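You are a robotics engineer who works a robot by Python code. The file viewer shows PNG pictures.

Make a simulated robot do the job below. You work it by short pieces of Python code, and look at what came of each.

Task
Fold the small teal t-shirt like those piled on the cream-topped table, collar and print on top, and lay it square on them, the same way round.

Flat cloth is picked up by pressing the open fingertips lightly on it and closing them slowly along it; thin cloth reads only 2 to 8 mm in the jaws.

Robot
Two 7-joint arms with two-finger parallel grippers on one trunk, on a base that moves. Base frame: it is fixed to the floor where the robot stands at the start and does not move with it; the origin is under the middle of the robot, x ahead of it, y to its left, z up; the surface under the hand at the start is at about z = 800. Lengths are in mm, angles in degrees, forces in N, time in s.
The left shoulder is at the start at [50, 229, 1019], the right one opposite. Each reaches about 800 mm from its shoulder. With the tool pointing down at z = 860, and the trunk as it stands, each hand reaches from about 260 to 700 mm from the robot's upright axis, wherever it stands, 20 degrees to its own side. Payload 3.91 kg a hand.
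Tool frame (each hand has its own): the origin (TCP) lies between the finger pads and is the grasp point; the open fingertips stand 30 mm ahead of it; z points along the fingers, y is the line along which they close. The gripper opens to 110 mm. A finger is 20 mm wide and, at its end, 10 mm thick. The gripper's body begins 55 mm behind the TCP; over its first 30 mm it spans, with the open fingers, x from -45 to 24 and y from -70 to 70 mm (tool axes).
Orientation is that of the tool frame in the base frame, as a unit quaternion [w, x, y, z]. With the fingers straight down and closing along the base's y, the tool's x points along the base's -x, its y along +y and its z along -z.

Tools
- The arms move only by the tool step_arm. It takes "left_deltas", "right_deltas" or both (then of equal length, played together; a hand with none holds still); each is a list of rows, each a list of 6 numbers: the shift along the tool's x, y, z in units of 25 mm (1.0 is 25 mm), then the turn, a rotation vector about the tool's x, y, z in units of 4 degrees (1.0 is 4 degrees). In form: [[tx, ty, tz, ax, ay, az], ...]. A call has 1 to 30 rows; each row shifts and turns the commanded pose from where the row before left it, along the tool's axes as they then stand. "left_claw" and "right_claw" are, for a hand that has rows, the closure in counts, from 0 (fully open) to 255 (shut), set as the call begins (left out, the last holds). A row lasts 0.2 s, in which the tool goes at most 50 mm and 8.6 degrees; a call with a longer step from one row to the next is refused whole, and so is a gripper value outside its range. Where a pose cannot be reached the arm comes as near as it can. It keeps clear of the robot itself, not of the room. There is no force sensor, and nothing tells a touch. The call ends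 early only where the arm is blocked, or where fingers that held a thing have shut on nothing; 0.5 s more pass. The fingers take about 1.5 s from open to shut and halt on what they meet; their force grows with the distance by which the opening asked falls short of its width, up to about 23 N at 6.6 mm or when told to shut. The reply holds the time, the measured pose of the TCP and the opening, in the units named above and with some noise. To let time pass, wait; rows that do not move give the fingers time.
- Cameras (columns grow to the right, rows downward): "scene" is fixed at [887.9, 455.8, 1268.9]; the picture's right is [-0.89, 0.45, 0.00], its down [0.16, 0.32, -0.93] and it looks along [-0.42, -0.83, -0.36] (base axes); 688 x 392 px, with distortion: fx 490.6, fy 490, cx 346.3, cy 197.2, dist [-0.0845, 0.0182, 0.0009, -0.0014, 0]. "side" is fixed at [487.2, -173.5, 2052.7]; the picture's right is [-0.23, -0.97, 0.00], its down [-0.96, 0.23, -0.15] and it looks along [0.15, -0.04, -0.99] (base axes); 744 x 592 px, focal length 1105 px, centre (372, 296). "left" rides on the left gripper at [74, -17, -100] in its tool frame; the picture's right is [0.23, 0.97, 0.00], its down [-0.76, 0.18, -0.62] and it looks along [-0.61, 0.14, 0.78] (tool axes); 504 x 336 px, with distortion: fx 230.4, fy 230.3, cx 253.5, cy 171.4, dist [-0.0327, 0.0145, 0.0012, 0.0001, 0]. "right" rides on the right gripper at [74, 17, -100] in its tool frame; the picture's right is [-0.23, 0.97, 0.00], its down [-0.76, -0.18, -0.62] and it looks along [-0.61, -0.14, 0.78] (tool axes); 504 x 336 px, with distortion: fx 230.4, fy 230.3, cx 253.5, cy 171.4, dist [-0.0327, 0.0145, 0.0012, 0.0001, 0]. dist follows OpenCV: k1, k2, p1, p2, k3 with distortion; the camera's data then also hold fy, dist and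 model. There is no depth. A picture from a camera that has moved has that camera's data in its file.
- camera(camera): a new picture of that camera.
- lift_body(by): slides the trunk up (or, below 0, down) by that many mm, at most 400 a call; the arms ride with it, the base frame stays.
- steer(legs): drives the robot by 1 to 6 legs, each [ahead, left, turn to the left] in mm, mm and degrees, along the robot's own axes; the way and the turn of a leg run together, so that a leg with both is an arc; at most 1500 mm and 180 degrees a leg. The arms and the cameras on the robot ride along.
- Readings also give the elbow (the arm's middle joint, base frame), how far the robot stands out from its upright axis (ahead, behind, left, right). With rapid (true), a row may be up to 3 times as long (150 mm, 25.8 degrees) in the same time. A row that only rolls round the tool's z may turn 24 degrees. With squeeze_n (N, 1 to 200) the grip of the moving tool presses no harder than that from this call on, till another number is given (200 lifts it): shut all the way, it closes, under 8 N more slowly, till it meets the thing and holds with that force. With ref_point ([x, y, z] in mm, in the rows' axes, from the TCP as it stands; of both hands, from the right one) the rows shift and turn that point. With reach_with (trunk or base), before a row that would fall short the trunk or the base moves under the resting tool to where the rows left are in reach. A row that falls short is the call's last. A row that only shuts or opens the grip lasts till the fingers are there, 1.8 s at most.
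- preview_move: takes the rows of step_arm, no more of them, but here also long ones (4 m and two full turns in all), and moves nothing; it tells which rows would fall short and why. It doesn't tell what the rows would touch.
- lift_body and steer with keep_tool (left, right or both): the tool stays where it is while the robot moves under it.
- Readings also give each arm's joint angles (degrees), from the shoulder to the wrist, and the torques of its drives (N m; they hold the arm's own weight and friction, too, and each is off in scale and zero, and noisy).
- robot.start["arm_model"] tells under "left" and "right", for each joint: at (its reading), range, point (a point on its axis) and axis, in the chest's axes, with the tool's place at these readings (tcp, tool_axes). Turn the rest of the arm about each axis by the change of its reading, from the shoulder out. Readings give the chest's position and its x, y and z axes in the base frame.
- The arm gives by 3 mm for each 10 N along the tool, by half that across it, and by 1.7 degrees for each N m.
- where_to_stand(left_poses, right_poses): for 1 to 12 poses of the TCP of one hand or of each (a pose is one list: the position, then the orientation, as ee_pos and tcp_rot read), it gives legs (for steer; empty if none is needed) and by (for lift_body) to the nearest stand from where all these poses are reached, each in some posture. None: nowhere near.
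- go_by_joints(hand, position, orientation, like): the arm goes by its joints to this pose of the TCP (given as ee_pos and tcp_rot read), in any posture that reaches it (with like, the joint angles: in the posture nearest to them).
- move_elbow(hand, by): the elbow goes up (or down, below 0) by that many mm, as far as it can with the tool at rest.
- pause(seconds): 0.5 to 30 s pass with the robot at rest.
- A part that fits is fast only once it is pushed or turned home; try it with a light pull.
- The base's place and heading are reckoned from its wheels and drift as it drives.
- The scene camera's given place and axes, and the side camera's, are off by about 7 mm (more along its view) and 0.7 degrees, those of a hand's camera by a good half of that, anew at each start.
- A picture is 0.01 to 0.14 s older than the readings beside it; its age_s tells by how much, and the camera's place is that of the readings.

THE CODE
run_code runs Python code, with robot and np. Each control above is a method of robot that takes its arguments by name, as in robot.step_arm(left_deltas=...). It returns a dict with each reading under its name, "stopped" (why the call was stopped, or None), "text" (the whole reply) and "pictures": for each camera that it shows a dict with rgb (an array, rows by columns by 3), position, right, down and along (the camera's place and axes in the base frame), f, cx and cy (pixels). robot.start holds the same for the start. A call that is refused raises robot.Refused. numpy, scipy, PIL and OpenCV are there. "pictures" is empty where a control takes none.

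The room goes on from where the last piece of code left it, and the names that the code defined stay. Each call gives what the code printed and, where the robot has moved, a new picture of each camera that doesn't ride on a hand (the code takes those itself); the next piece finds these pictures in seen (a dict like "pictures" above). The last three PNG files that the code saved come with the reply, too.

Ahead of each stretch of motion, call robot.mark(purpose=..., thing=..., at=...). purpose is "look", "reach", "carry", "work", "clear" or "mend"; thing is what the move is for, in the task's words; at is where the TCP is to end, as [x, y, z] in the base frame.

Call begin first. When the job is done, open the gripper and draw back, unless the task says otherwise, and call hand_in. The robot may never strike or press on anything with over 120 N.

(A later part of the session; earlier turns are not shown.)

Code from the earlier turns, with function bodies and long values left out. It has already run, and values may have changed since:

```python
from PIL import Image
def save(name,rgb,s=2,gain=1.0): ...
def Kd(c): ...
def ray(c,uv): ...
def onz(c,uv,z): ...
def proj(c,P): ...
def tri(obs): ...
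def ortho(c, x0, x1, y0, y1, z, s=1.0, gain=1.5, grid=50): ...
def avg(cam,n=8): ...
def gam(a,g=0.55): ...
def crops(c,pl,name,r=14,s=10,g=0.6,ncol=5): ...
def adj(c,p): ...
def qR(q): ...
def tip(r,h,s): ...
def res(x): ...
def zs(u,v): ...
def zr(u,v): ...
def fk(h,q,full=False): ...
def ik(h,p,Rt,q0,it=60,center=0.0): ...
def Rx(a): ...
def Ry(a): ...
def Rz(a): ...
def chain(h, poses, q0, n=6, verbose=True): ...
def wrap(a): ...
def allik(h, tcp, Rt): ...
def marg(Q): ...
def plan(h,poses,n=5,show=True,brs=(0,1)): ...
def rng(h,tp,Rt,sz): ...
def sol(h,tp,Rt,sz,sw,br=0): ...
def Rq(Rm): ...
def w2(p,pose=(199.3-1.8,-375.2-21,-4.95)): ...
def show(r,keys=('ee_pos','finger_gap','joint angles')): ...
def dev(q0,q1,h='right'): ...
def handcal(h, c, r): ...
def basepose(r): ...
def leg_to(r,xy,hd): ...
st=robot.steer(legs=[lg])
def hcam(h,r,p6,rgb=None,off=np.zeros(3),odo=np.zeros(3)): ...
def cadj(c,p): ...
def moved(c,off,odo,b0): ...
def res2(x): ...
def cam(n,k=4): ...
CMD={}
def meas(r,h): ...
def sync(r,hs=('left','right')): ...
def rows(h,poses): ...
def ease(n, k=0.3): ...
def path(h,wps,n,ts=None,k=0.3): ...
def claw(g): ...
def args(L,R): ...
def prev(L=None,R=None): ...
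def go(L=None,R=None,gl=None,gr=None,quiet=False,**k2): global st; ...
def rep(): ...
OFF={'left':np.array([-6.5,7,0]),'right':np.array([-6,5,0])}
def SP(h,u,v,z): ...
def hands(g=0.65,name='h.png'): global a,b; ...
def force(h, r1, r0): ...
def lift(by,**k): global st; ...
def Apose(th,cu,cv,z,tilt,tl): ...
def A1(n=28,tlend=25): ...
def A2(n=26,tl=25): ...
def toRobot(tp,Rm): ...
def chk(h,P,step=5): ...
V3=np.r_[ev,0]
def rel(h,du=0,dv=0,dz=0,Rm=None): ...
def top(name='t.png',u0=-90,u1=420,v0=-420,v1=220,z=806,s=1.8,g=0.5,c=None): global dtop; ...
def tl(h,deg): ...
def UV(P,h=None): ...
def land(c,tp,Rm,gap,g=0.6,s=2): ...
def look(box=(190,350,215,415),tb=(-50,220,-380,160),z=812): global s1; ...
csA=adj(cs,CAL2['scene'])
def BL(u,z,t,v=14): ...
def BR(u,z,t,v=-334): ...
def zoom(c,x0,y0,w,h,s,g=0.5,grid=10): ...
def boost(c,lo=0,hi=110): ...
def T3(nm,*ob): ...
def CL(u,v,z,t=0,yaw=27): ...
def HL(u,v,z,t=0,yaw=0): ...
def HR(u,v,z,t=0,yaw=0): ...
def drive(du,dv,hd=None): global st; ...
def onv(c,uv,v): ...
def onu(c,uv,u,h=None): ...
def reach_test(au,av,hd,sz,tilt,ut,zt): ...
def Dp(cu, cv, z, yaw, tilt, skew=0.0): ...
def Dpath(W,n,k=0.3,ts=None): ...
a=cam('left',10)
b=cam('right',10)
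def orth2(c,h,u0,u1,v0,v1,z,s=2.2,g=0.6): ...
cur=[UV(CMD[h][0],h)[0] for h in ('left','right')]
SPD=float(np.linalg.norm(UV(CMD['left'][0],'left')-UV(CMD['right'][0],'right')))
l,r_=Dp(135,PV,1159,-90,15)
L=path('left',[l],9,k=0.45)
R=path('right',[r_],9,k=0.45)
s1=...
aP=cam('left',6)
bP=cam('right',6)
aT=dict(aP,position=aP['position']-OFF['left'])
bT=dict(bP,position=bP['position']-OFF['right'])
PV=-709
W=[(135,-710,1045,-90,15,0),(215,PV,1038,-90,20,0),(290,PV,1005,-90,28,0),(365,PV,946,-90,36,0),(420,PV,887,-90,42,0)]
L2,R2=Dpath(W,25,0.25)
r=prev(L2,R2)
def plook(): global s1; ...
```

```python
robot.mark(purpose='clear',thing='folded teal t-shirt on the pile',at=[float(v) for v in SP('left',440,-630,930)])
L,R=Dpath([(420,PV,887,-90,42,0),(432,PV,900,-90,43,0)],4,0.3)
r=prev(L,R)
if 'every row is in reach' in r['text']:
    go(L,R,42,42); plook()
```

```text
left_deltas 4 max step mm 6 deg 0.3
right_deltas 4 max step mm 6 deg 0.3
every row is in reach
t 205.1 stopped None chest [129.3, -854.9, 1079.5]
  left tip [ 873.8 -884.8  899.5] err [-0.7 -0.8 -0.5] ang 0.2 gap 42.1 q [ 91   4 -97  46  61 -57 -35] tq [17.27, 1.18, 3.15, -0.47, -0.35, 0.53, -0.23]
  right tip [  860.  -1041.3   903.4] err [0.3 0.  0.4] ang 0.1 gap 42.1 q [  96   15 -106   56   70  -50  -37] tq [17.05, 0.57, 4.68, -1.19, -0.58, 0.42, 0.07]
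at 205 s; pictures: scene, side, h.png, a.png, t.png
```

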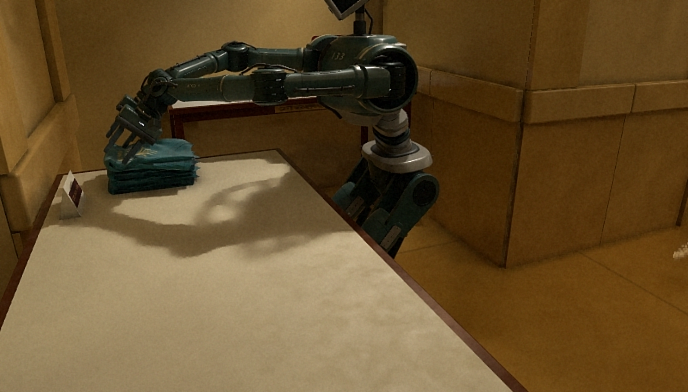

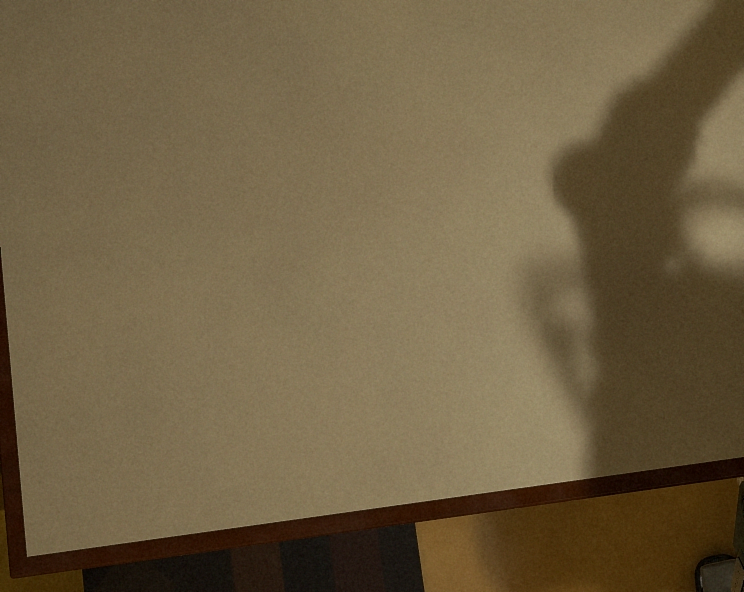

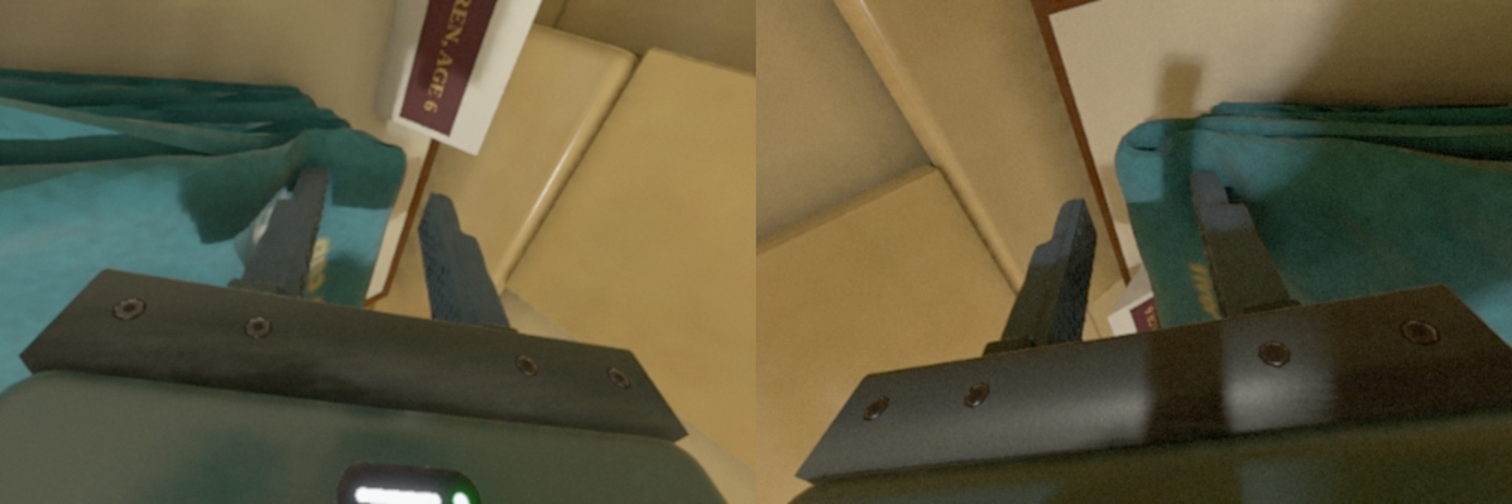

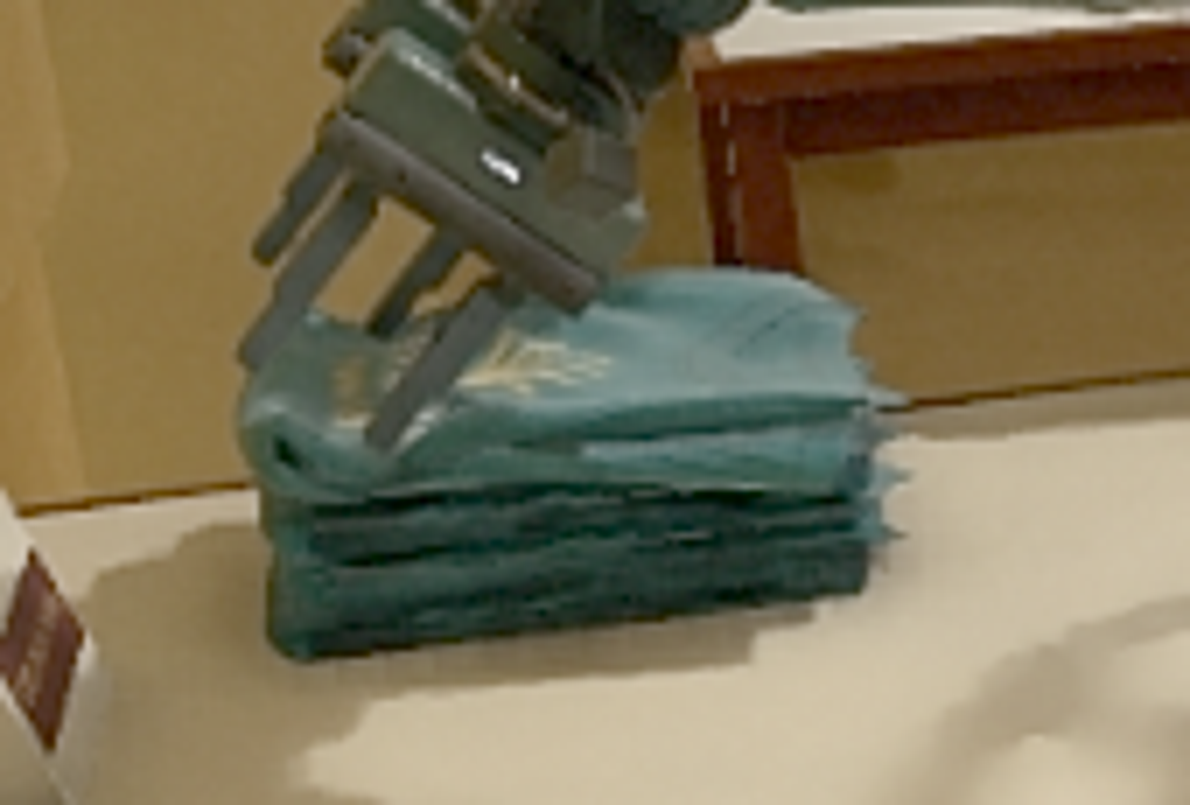

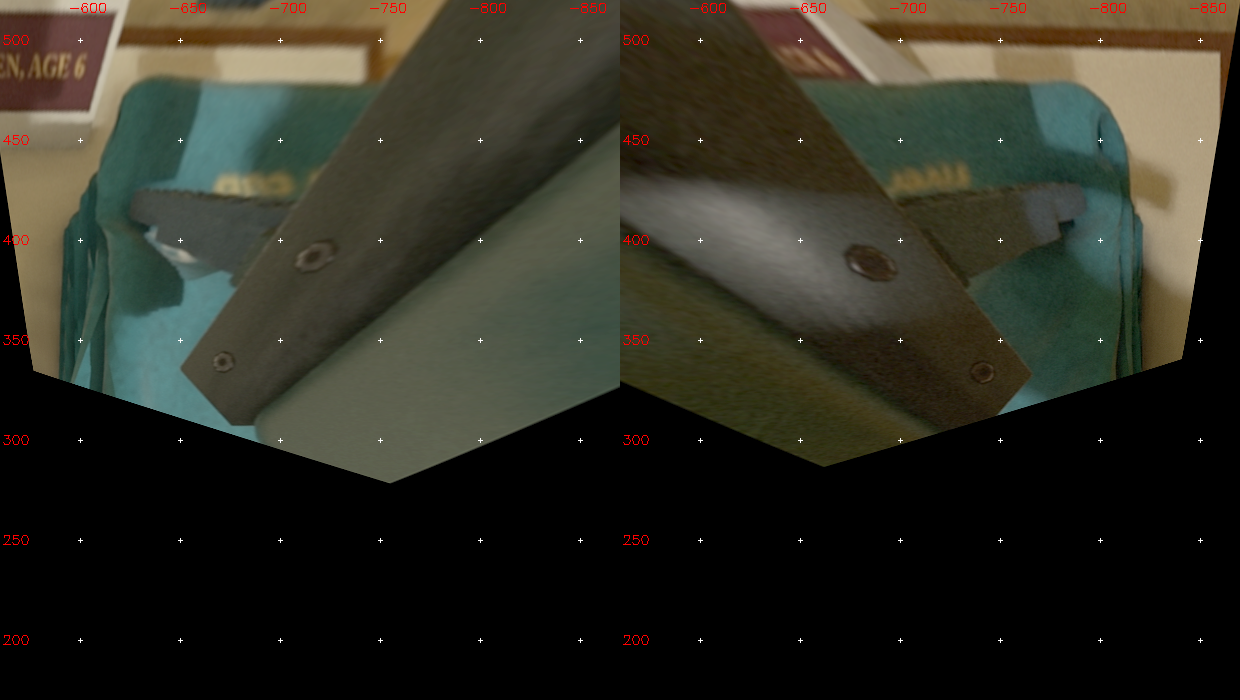

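```python
import inspect
print({k:v for k,v in st.items() if k not in('pictures','text')})
plook()
```

```text
{'stopped': None, 'time': 205.1, 'left_ee_pos': [853.5, -883.1, 921.5], 'left_tcp_rot': [0.269, 0.685, 0.63, 0.247], 'left_finger_gap': 42.1, 'left_joint angles': [90.9, 3.5, -96.9, 46.4, 61.4, -56.7, -35.0], 'left_joint torques': [17.27, 1.18, 3.15, -0.47, -0.35, 0.53, -0.23], 'left_elbow': [510.1, -662.9, 1082.1], 'right_ee_pos': [839.6, -1039.5, 925.3], 'right_tcp_rot': [0.248, -0.629, 0.686, -0.27], 'right_finger_gap': 42.1, 'right_joint angles': [95.9, 15.0, -106.0, 56.2, 69.5, -50.4, -36.7], 'right_joint torques': [17.05, 0.57, 4.68, -1.19, -0.58, 0.42, 0.07], 'right_elbow': [453.1, -1177.9, 1105.2], "left joints allow a turn about the tool's z of": [140.0, -220.0], "right joints allow a turn about the tool's z of": [220.0, -130.0], 'trunk travel left (down, up)': [-299.0, 204.0], 'robot x, y, heading': [128.7, -858.6, -5.7], 'stands out': [770.0, 300.0, 300.0, 360.0], 'chest position': [129.3, -854.9, 1079.5], 'chest axes': [[0.9953, -0.0972, 0.0], [0.0972, 0.9953, 0.0], [0.0, 0.0, 1.0]]}
at 205 s; pictures: h.png, a.png, t.png
```

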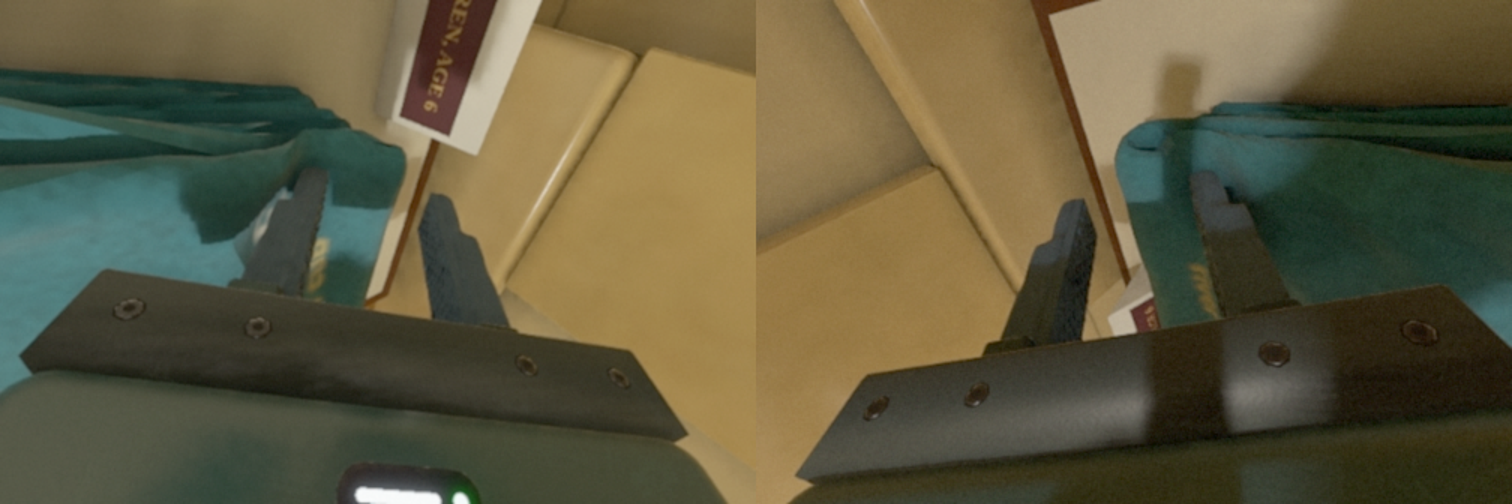

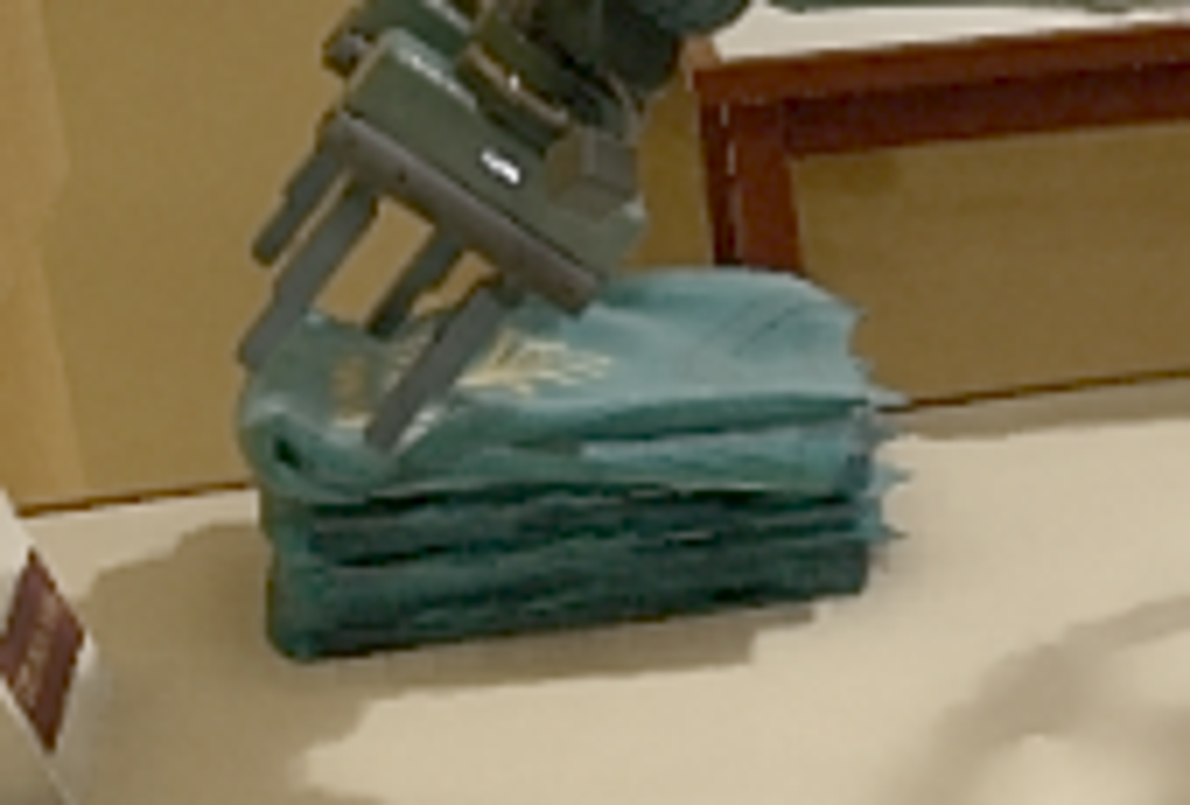

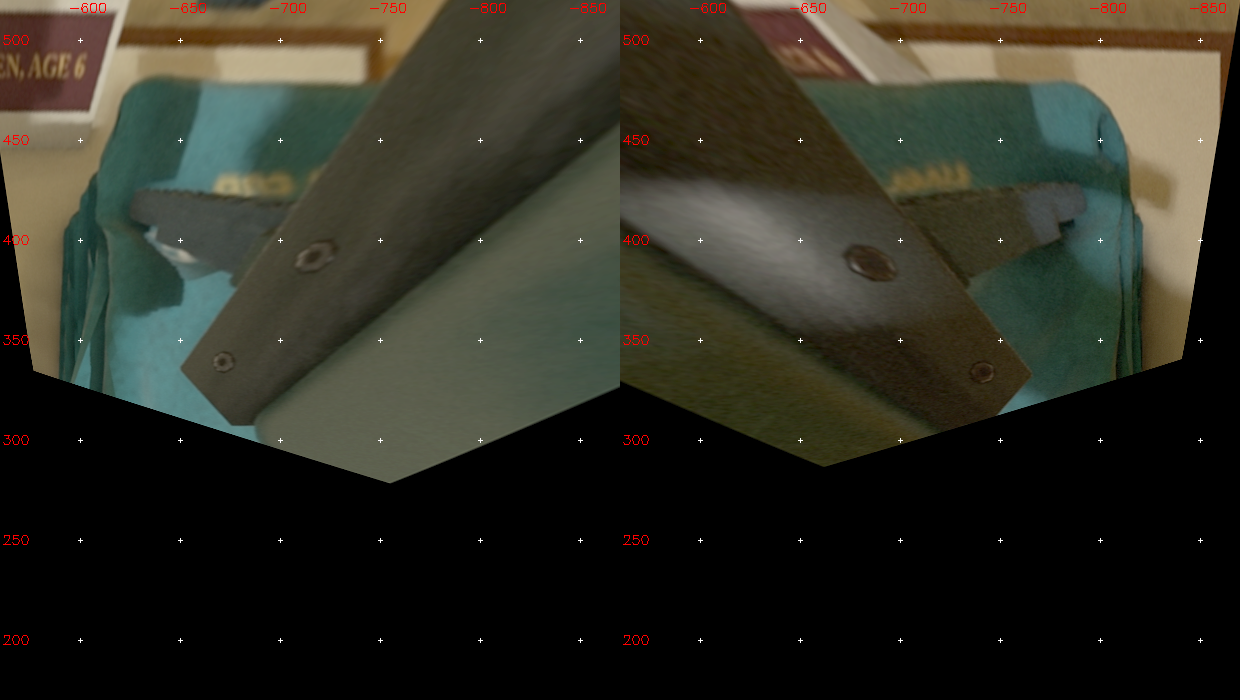

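```python
W=[(432,-709,900,-90,43,0),(428,-709,940,-90,38,0),(385,-709,1005,-90,18,0),(340,-709,1030,-90,5,0)]
L,R=Dpath(W,10)
r=prev(L,R)
if 'every row is in reach' in r['text']:
    robot.mark(purpose='clear',thing='the folded teal t-shirt on the pile',at=[float(x) for x in L[-1][0]])
    go(L,R)
    plook()
```

```text
left_deltas 10 max step mm 25 deg 6.6
right_deltas 10 max step mm 25 deg 6.6
left hand would fall short: row 6, 7, 8 (row 6: the arm is stretched; short by 14.0 mm and 4.0 degrees; no clear posture reaches the last pose from here; it does with the base 100.0 mm ahead and 0.0 to the left; it does with the tool turned by [-3.0, -30.0, 0.0] degrees about the base axes; with reach_with the robot looks for a place from which the rows are in reach)
right hand would fall short: row 8 (row 8: the arm is stretched; short by 16.0 mm and 5.0 degrees; the last pose is in reach with the trunk moved by 50.0 mm; with reach_with the robot looks for a place from which the rows are in reach)
at 205 s; pictures: scene, side
```

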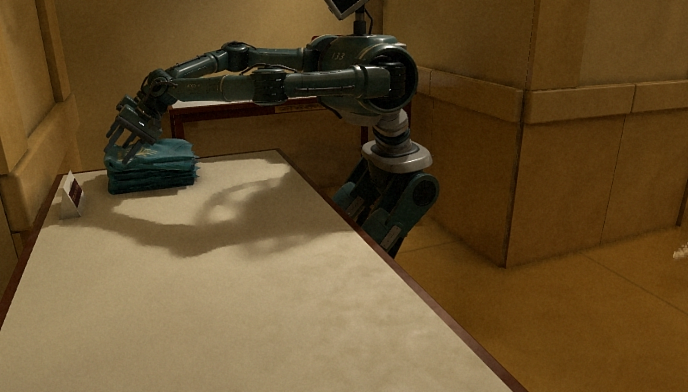

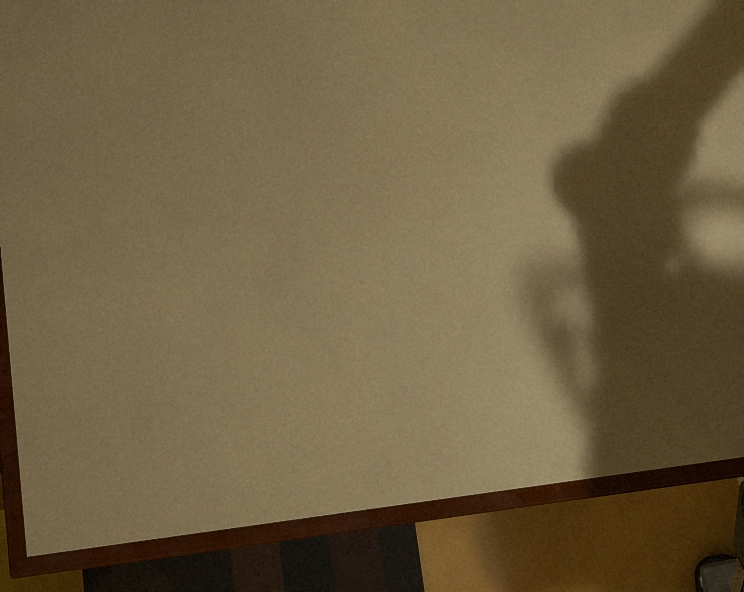

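```python
for W in ([(432,-709,900,-90,43,0),(425,-709,938,-90,43,0),(365,-709,985,-90,33,0),(290,-709,1005,-90,18,0)],
          [(432,-709,900,-90,43,0),(425,-709,938,-90,43,0),(360,-709,985,-90,36,0),(270,-709,1005,-90,25,0)]):
    L,R=Dpath(W,10)
    r=prev(L,R)
    if 'every row is in reach' in r['text']:
        robot.mark(purpose='clear',thing='the folded teal t-shirt on the pile',at=[float(x) for x in L[-1][0]])
        go(L,R)
        plook()
        break
```

```text
left_deltas 10 max step mm 28 deg 4.7
right_deltas 10 max step mm 28 deg 4.7
every row is in reach
t 207.5 stopped None chest [129.4, -854.9, 1078.4]
  left tip [ 732.8 -872.  1004.1] err [-0.3 -0.1 -0.9] ang 0.3 gap 42.1 q [104  11 -86  65  85 -90 -36] tq [15.56, 2.05, 4.52, -0.77, -0.04, 0.2, -0.2]
  right tip [  717.6 -1029.5  1008.3] err [-0.6 -0.4  0.3] ang 0.3 gap 42.1 q [112  23 -99  72  96 -83 -42] tq [15.36, -0.07, 5.82, -2.06, -0.31, 0.23, -0.01]
at 207 s; pictures: scene, side, h.png, a.png, t.png
```

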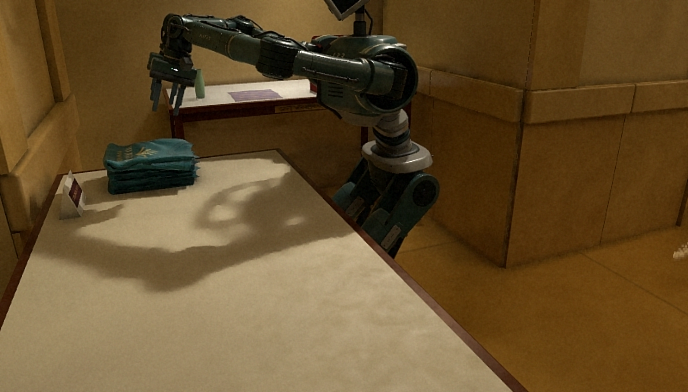

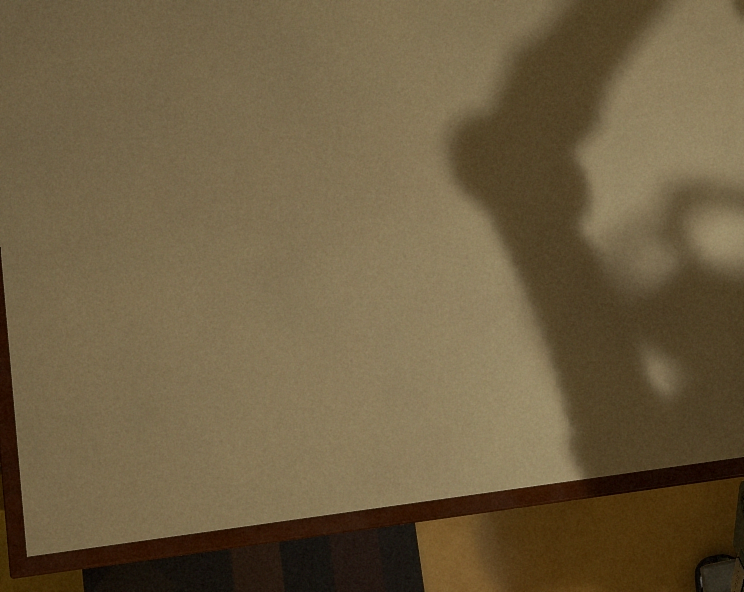

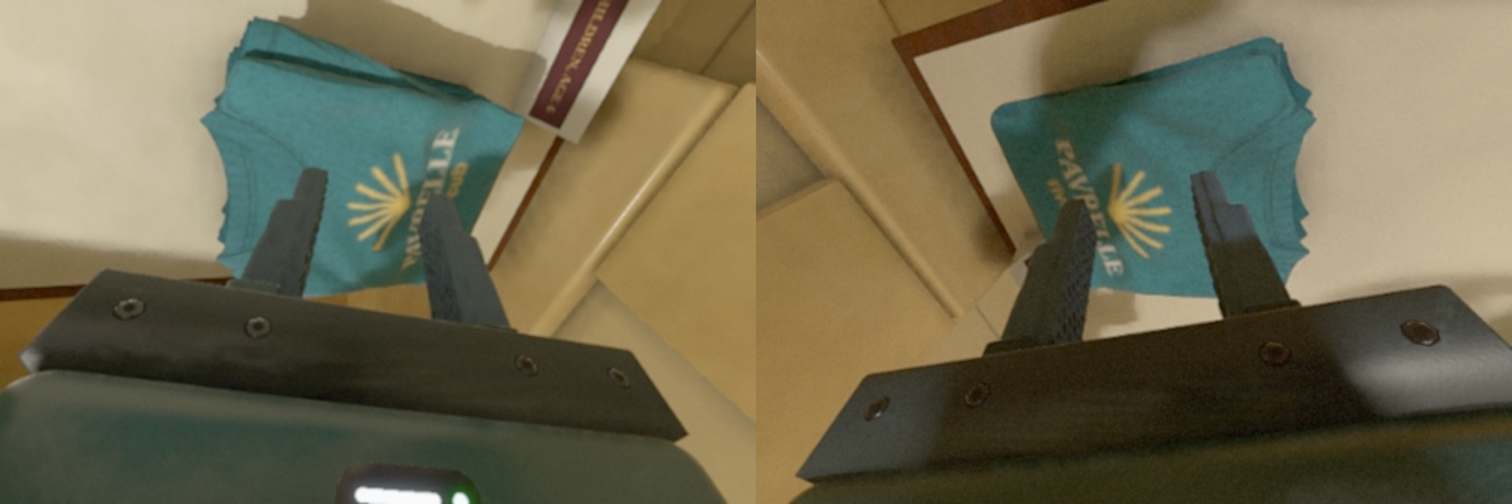

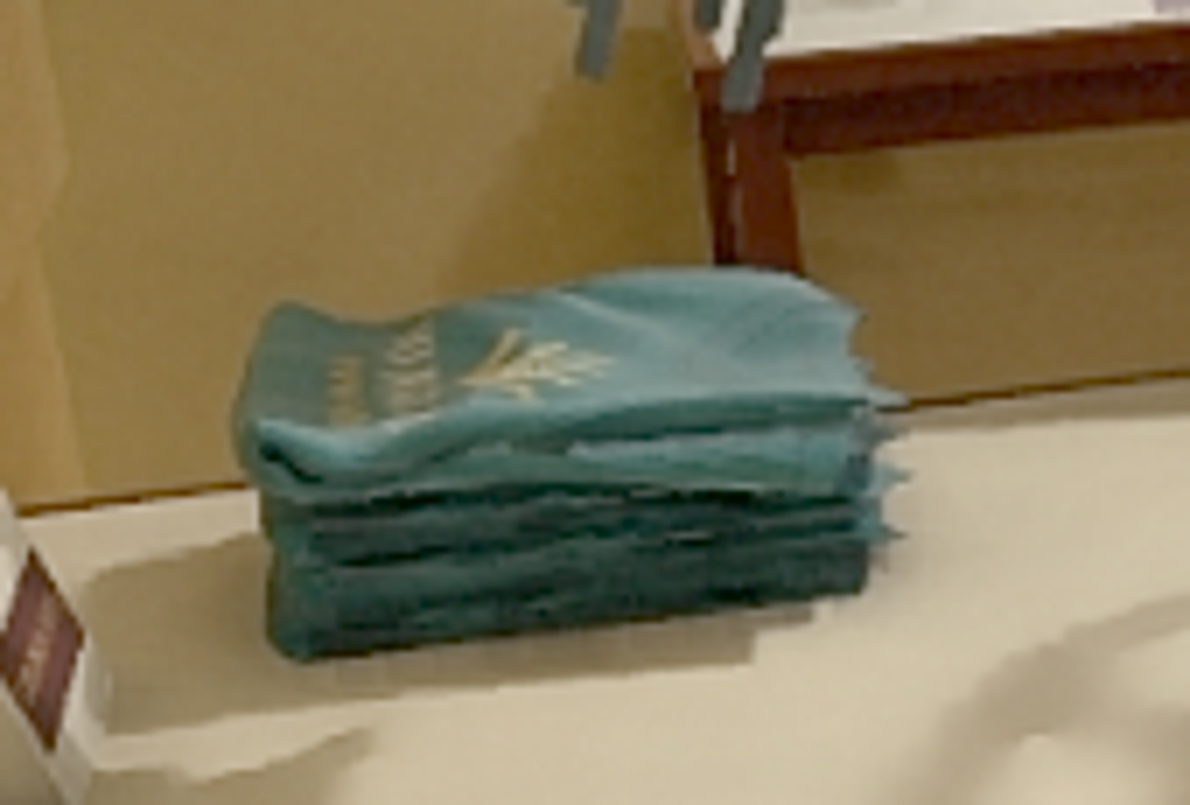

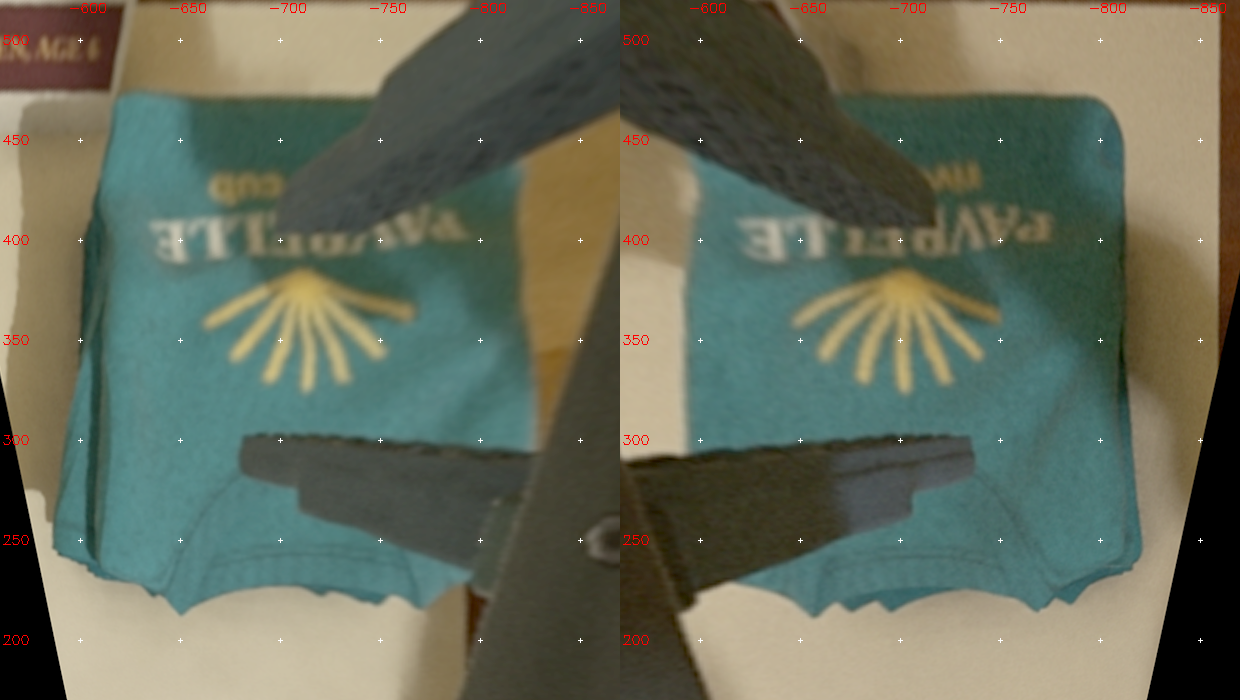

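```python
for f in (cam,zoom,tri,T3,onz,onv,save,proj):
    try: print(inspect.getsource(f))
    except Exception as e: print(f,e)
a=cam('left',8); b=cam('right',8); s1=cam('scene',10)
save('a.png',gam(a['rgb'][0:215,115:375],0.6),5)
save('b.png',gam(b['rgb'][10:215,140:400],0.6),5)
save('c.png',gam(s1['rgb'][130:200,95:210],0.5),11)
import os,glob
print(sorted(glob.glob('*')))
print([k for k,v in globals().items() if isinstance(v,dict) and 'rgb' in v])
```

```text
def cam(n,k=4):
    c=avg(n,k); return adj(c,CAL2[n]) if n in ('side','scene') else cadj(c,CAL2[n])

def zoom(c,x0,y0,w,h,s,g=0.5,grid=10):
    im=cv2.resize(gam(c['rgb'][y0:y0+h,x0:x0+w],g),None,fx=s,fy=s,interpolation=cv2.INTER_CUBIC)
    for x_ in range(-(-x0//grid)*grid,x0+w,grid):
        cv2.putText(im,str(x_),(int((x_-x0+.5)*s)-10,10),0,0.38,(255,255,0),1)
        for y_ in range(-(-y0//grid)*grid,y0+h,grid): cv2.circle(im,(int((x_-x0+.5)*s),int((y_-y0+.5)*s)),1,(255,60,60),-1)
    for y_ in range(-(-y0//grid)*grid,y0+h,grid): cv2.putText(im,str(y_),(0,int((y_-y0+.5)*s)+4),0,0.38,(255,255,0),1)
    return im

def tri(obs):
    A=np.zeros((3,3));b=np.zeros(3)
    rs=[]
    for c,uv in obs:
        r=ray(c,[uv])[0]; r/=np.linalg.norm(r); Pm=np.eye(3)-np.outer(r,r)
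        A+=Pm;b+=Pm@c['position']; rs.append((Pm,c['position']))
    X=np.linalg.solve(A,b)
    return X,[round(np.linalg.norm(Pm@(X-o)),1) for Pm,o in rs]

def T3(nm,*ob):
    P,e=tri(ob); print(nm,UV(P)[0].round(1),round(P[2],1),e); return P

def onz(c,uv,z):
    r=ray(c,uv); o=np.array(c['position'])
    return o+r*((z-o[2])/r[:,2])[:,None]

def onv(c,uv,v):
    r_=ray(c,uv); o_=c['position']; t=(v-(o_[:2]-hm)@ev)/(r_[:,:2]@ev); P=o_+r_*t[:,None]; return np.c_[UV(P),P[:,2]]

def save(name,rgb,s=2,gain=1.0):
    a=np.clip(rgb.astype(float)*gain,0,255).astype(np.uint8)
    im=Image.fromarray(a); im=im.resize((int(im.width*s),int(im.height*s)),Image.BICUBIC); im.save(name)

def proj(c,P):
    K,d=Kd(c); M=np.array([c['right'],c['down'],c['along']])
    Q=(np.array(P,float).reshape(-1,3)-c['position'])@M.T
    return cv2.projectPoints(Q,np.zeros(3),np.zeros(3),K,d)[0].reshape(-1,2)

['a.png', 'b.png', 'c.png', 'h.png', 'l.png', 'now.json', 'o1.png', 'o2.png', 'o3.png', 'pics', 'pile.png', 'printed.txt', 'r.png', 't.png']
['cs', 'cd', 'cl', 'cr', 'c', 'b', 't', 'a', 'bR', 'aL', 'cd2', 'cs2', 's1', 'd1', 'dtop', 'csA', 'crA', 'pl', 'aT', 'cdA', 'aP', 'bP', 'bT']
at 207 s; pictures: a.png, b.png, c.png
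```

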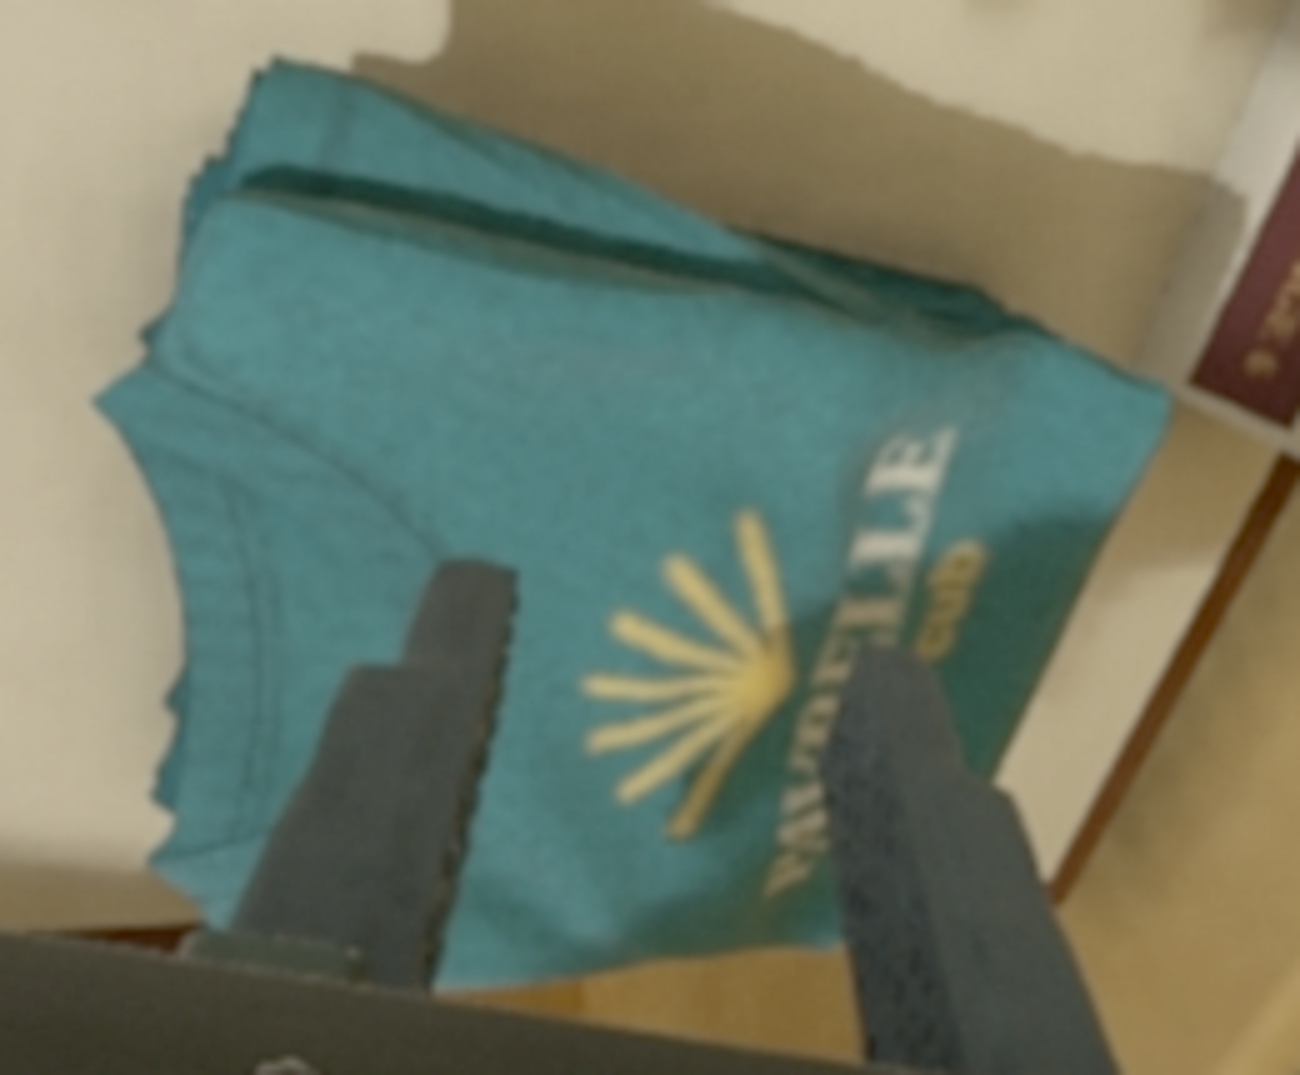

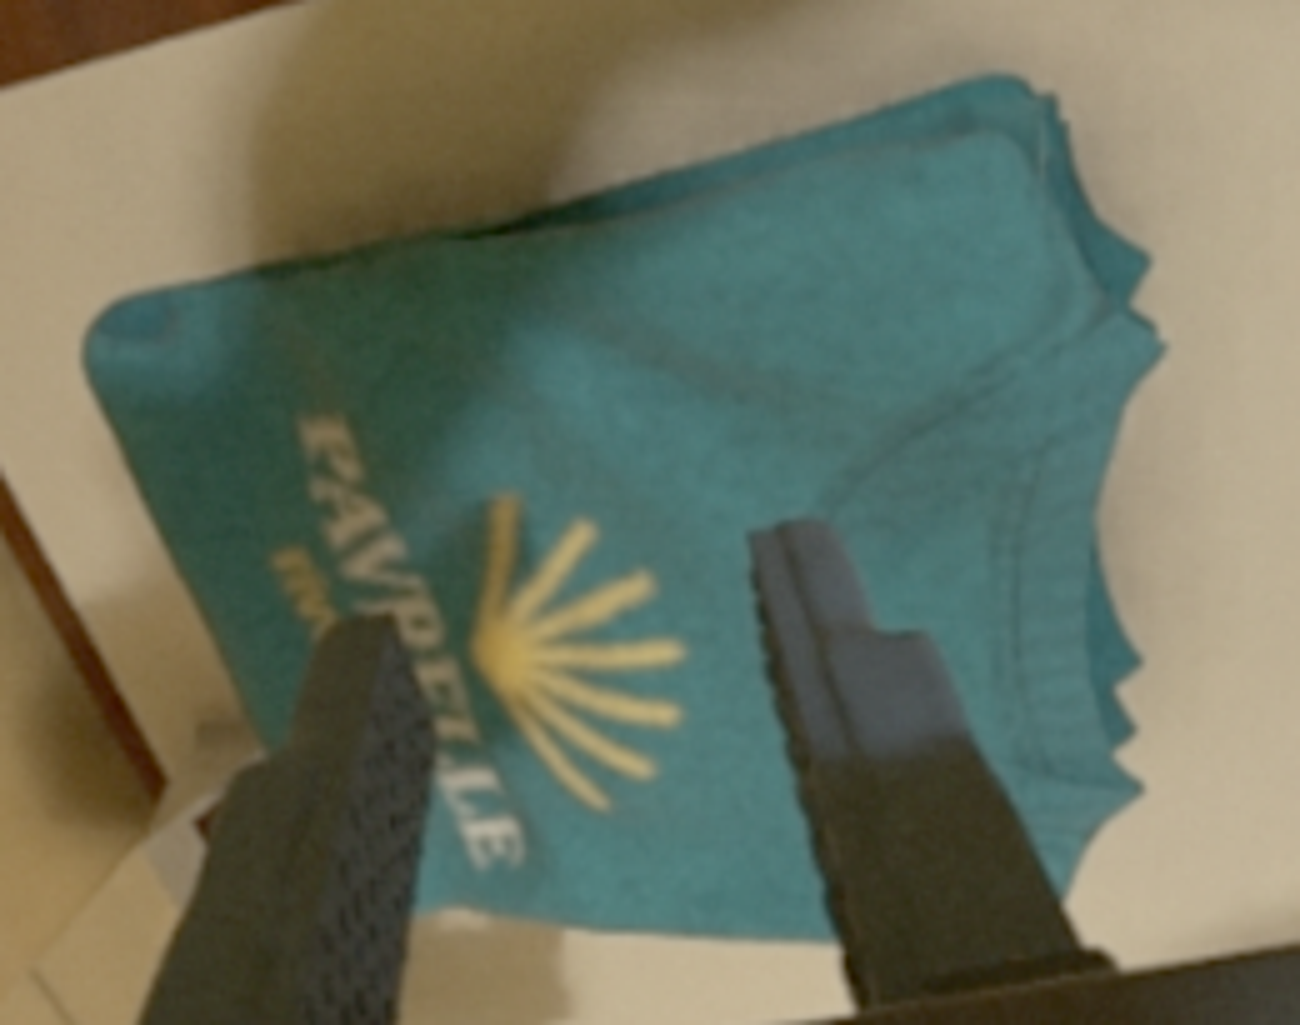

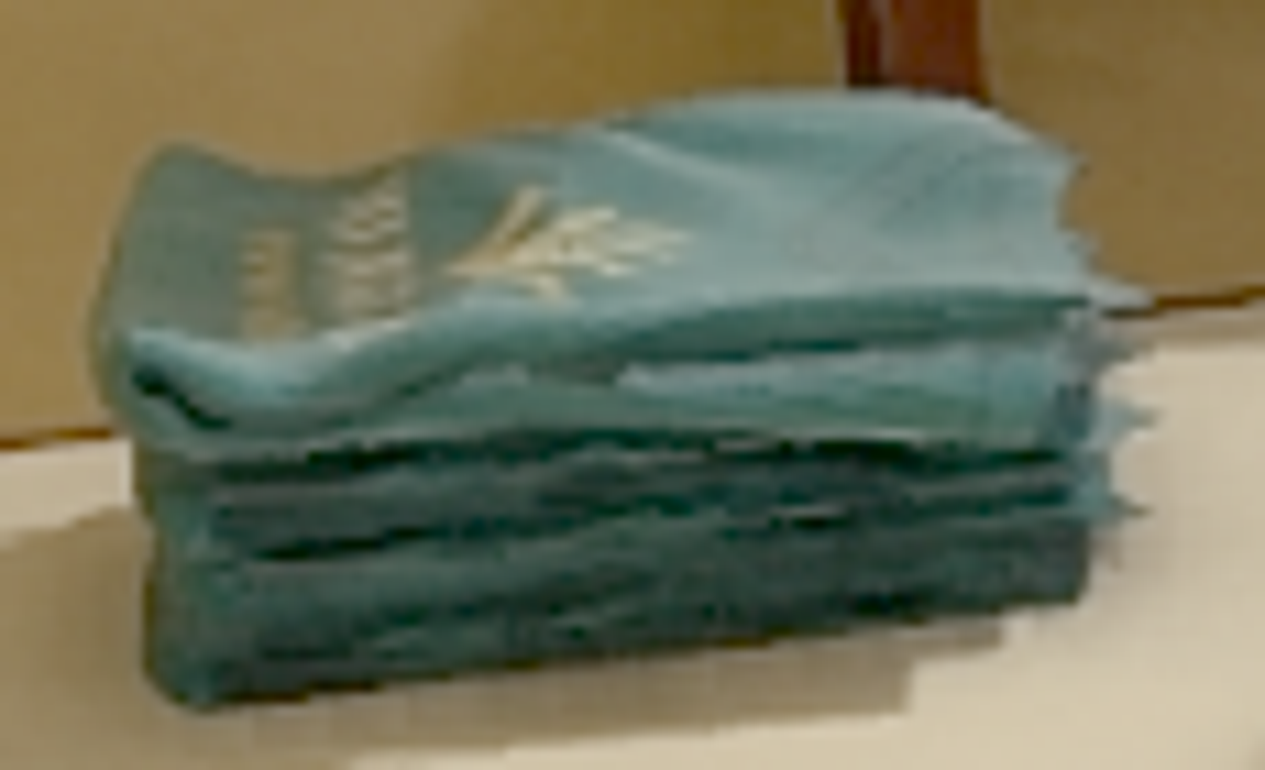

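```python
def ho(c,h):
    c2=dict(c); c2['position']=np.array(c['position'])-OFF[h]; return c2
A=ho(a,'left'); B=ho(b,'right')
pa=lambda x,y:(115+(x+.5)/5-.5,(y+.5)/5-.5)
pb=lambda x,y:(140+(x+.5)/5-.5,10+(y+.5)/5-.5)
ps=lambda x,y:(95+(x+.5)/11-.5,130+(y+.5)/11-.5)
T3('left collar tip',(A,pa(93,402)),(B,pb(1143,790)))
T3('left collar tip 3',(A,pa(93,402)),(B,pb(1143,790)),(s1,ps(1155,297)))
T3('right collar tip',(A,pa(148,860)),(B,pb(1167,347)))
T3('mid ray',(A,pa(583,685)),(B,pb(683,652)))
T3('shell base',(A,pa(792,682)),(B,pb(474,652)))
T3('left ray',(A,pa(748,512)),(B,pb(606,806)))
T3('right ray',(A,pa(678,835)),(B,pb(506,494)))
T3('E',(A,pa(950,430)),(B,pb(478,868)))
T3('P',(A,pa(772,895)),(B,pb(345,415)))
T3('hem corner L',(A,pa(275,58)),(s1,ps(1060,440)))
T3('fold corner L',(A,pa(1170,395)),(s1,ps(135,335)))
T3('shoulder L',(A,pa(222,197)),(s1,ps(1075,295)))
for z in (860,870,880,890):
    print(z,'R hem',UV(onz(B,[pb(1000,73)],z)).round(),'R shoulder',UV(onz(B,[pb(1000,132)],z)).round(),'R fold',UV(onz(B,[pb(130,297)],z)).round(),'L hem',UV(onz(A,[pa(275,58)],z)).round())
Image.fromarray(np.hstack([orth2(aP,'left',170,520,-870,-560,855,2.0),orth2(bP,'right',170,520,-870,-560,855,2.0)])).save('t.png')
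save('c.png',gam(csA['rgb'][130:200,95:210],0.5),11)
print(A['position'],UV(A['position']),UV(B['position']))
```

```text
left collar tip [ 211.6 -652.5] 866.7 [0.6, 0.6]
left collar tip 3 [ 211.8 -652.7] 867.6 [0.7, 0.8, 0.5]
right collar tip [ 215.  -768.7] 872.9 [0.9, 0.9]
mid ray [ 320.8 -707.6] 881.4 [0.2, 0.2]
shell base [ 382.  -707.3] 877.6 [0.4, 0.4]
left ray [ 352.6 -657. ] 883.1 [0.3, 0.3]
right ray [ 356.1 -755.5] 884.6 [1.0, 1.0]
E [ 400.2 -631.6] 884.4 [0.9, 0.9]
P [ 392.  -779.4] 885.9 [2.0, 2.0]
hem corner L [ 245.2 -588.2] 854.6 [1.8, 1.8]
fold corner L [ 445.  -611.7] 900.0 [0.5, 0.5]
shoulder L [ 235.7 -607.2] 884.5 [1.2, 1.2]
860 R hem [[ 245. -819.]] R shoulder [[ 245. -809.]] R fold [[ 457. -809.]] L hem [[ 247. -588.]]
870 R hem [[ 244. -820.]] R shoulder [[ 244. -811.]] R fold [[ 449. -811.]] L hem [[ 246. -587.]]
880 R hem [[ 244. -822.]] R shoulder [[ 244. -813.]] R fold [[ 440. -813.]] L hem [[ 246. -585.]]
890 R hem [[ 244. -824.]] R shoulder [[ 244. -815.]] R fold [[ 432. -815.]] L hem [[ 245. -584.]]
[ 686.8 -794.9 1123.9] [[ 233.3 -556.6]] [[ 235.8 -860.5]]
at 207 s; pictures: t.png, c.png
```

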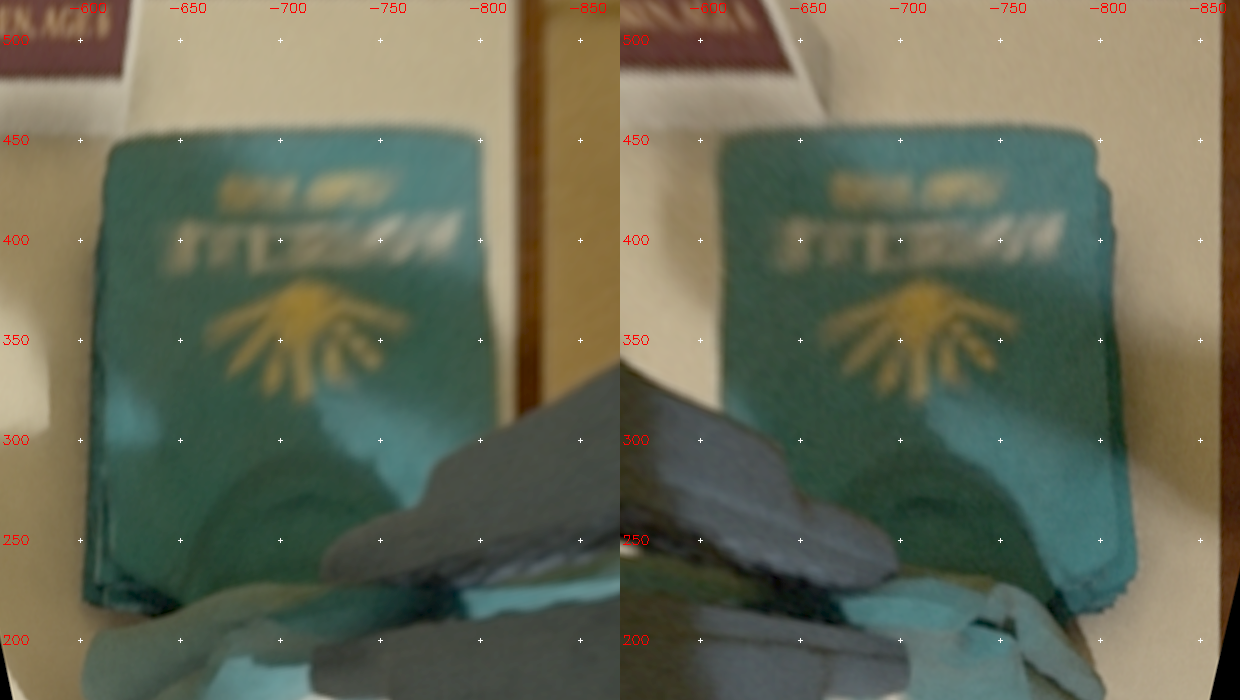

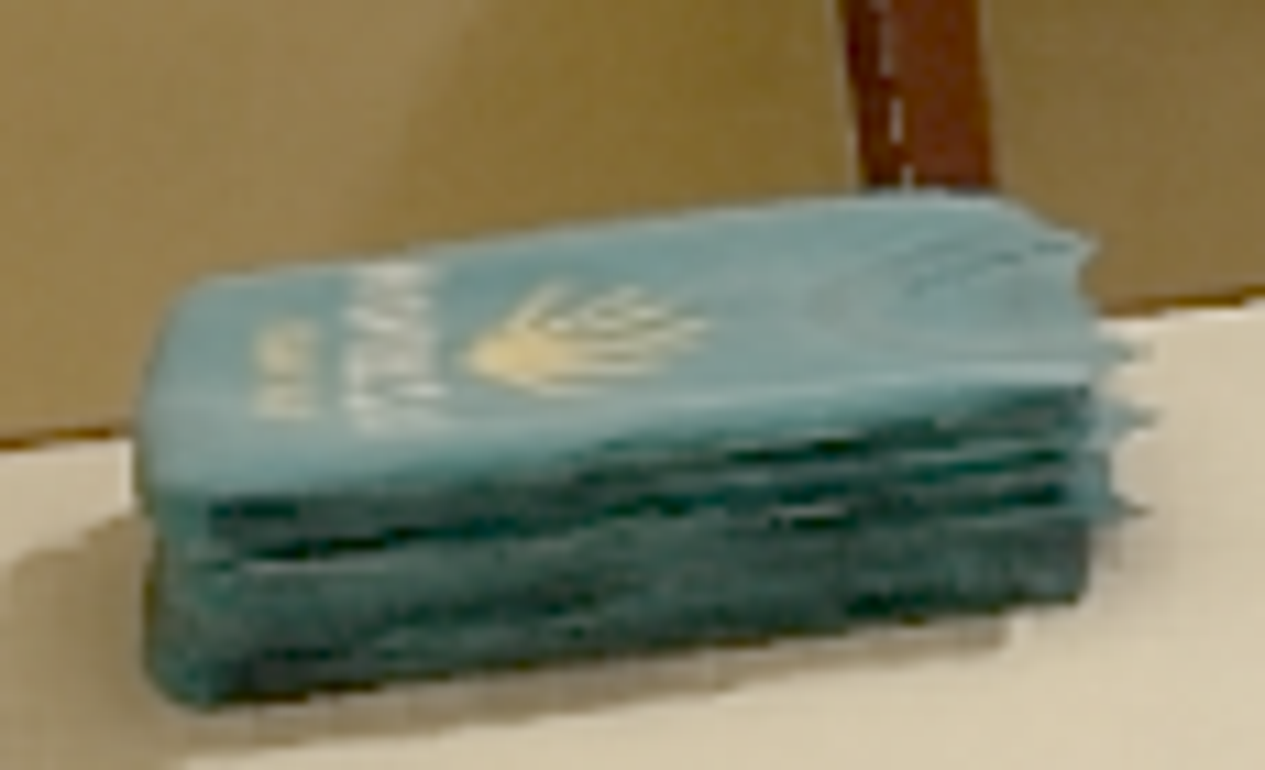

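```python
for nm,px,v in [('far mid',(88,350),-680),('far mid',(88,350),-710),('far R top',(180,143),-800),('dip R',(320,178),-800),('R edge',(600,125),-805),('R shoulder top',(880,88),-805),('L dip',(260,345),-615),('L hump',(480,300),-612),('L sh',(950,290),-612),('L low 1',(500,430),-603),('L low top 1',(500,375),-610),('L low 2',(800,432),-595),('L low top 2',(800,365),-607),('L low 3',(1000,445),-589),('L low top3',(1000,340),-607)]:
    print(nm,onv(s1,[ps(*px)],v).round())
print('pile')
for nm,px,v in [('far mid',(133,440),-680),('far R top',(210,278),-795),('R edge',(600,220),-800),('R shoulder top',(900,188),-800),('L',(260,470),-615),('L',(600,410),-612),('L',(1000,370),-612),('L bottom',(1000,605),-605)]:
    print(nm,onv(csA,[ps(*px)],v).round())
print(OFF, SPD)
```

```text
far mid [[ 463. -680.  879.]]
far mid [[ 466. -710.  870.]]
far R top [[ 444. -800.  898.]]
dip R [[ 411. -800.  884.]]
R edge [[ 339. -805.  889.]]
R shoulder top [[ 266. -805.  891.]]
L dip [[ 419. -615.  893.]]
L hump [[ 369. -612.  899.]]
L sh [[ 263. -612.  888.]]
L low 1 [[ 369. -603.  869.]]
L low top 1 [[ 368. -610.  881.]]
L low 2 [[ 302. -595.  862.]]
L low top 2 [[ 300. -607.  875.]]
L low 3 [[ 257. -589.  855.]]
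L low top3 [[ 253. -607.  875.]]
pile
far mid [[ 457. -680.  855.]]
far R top [[ 442. -795.  862.]]
R edge [[ 343. -800.  864.]]
R shoulder top [[ 264. -800.  864.]]
L [[ 424. -615.  863.]]
L [[ 347. -612.  869.]]
L [[ 254. -612.  866.]]
L bottom [[ 261. -605.  809.]]
{'left': array([-4.1, -0.2,  0. ]), 'right': array([-5.2,  2.4,  0. ])} 160.44835498940904
at 207 s; pictures: none, as the robot has not moved
```

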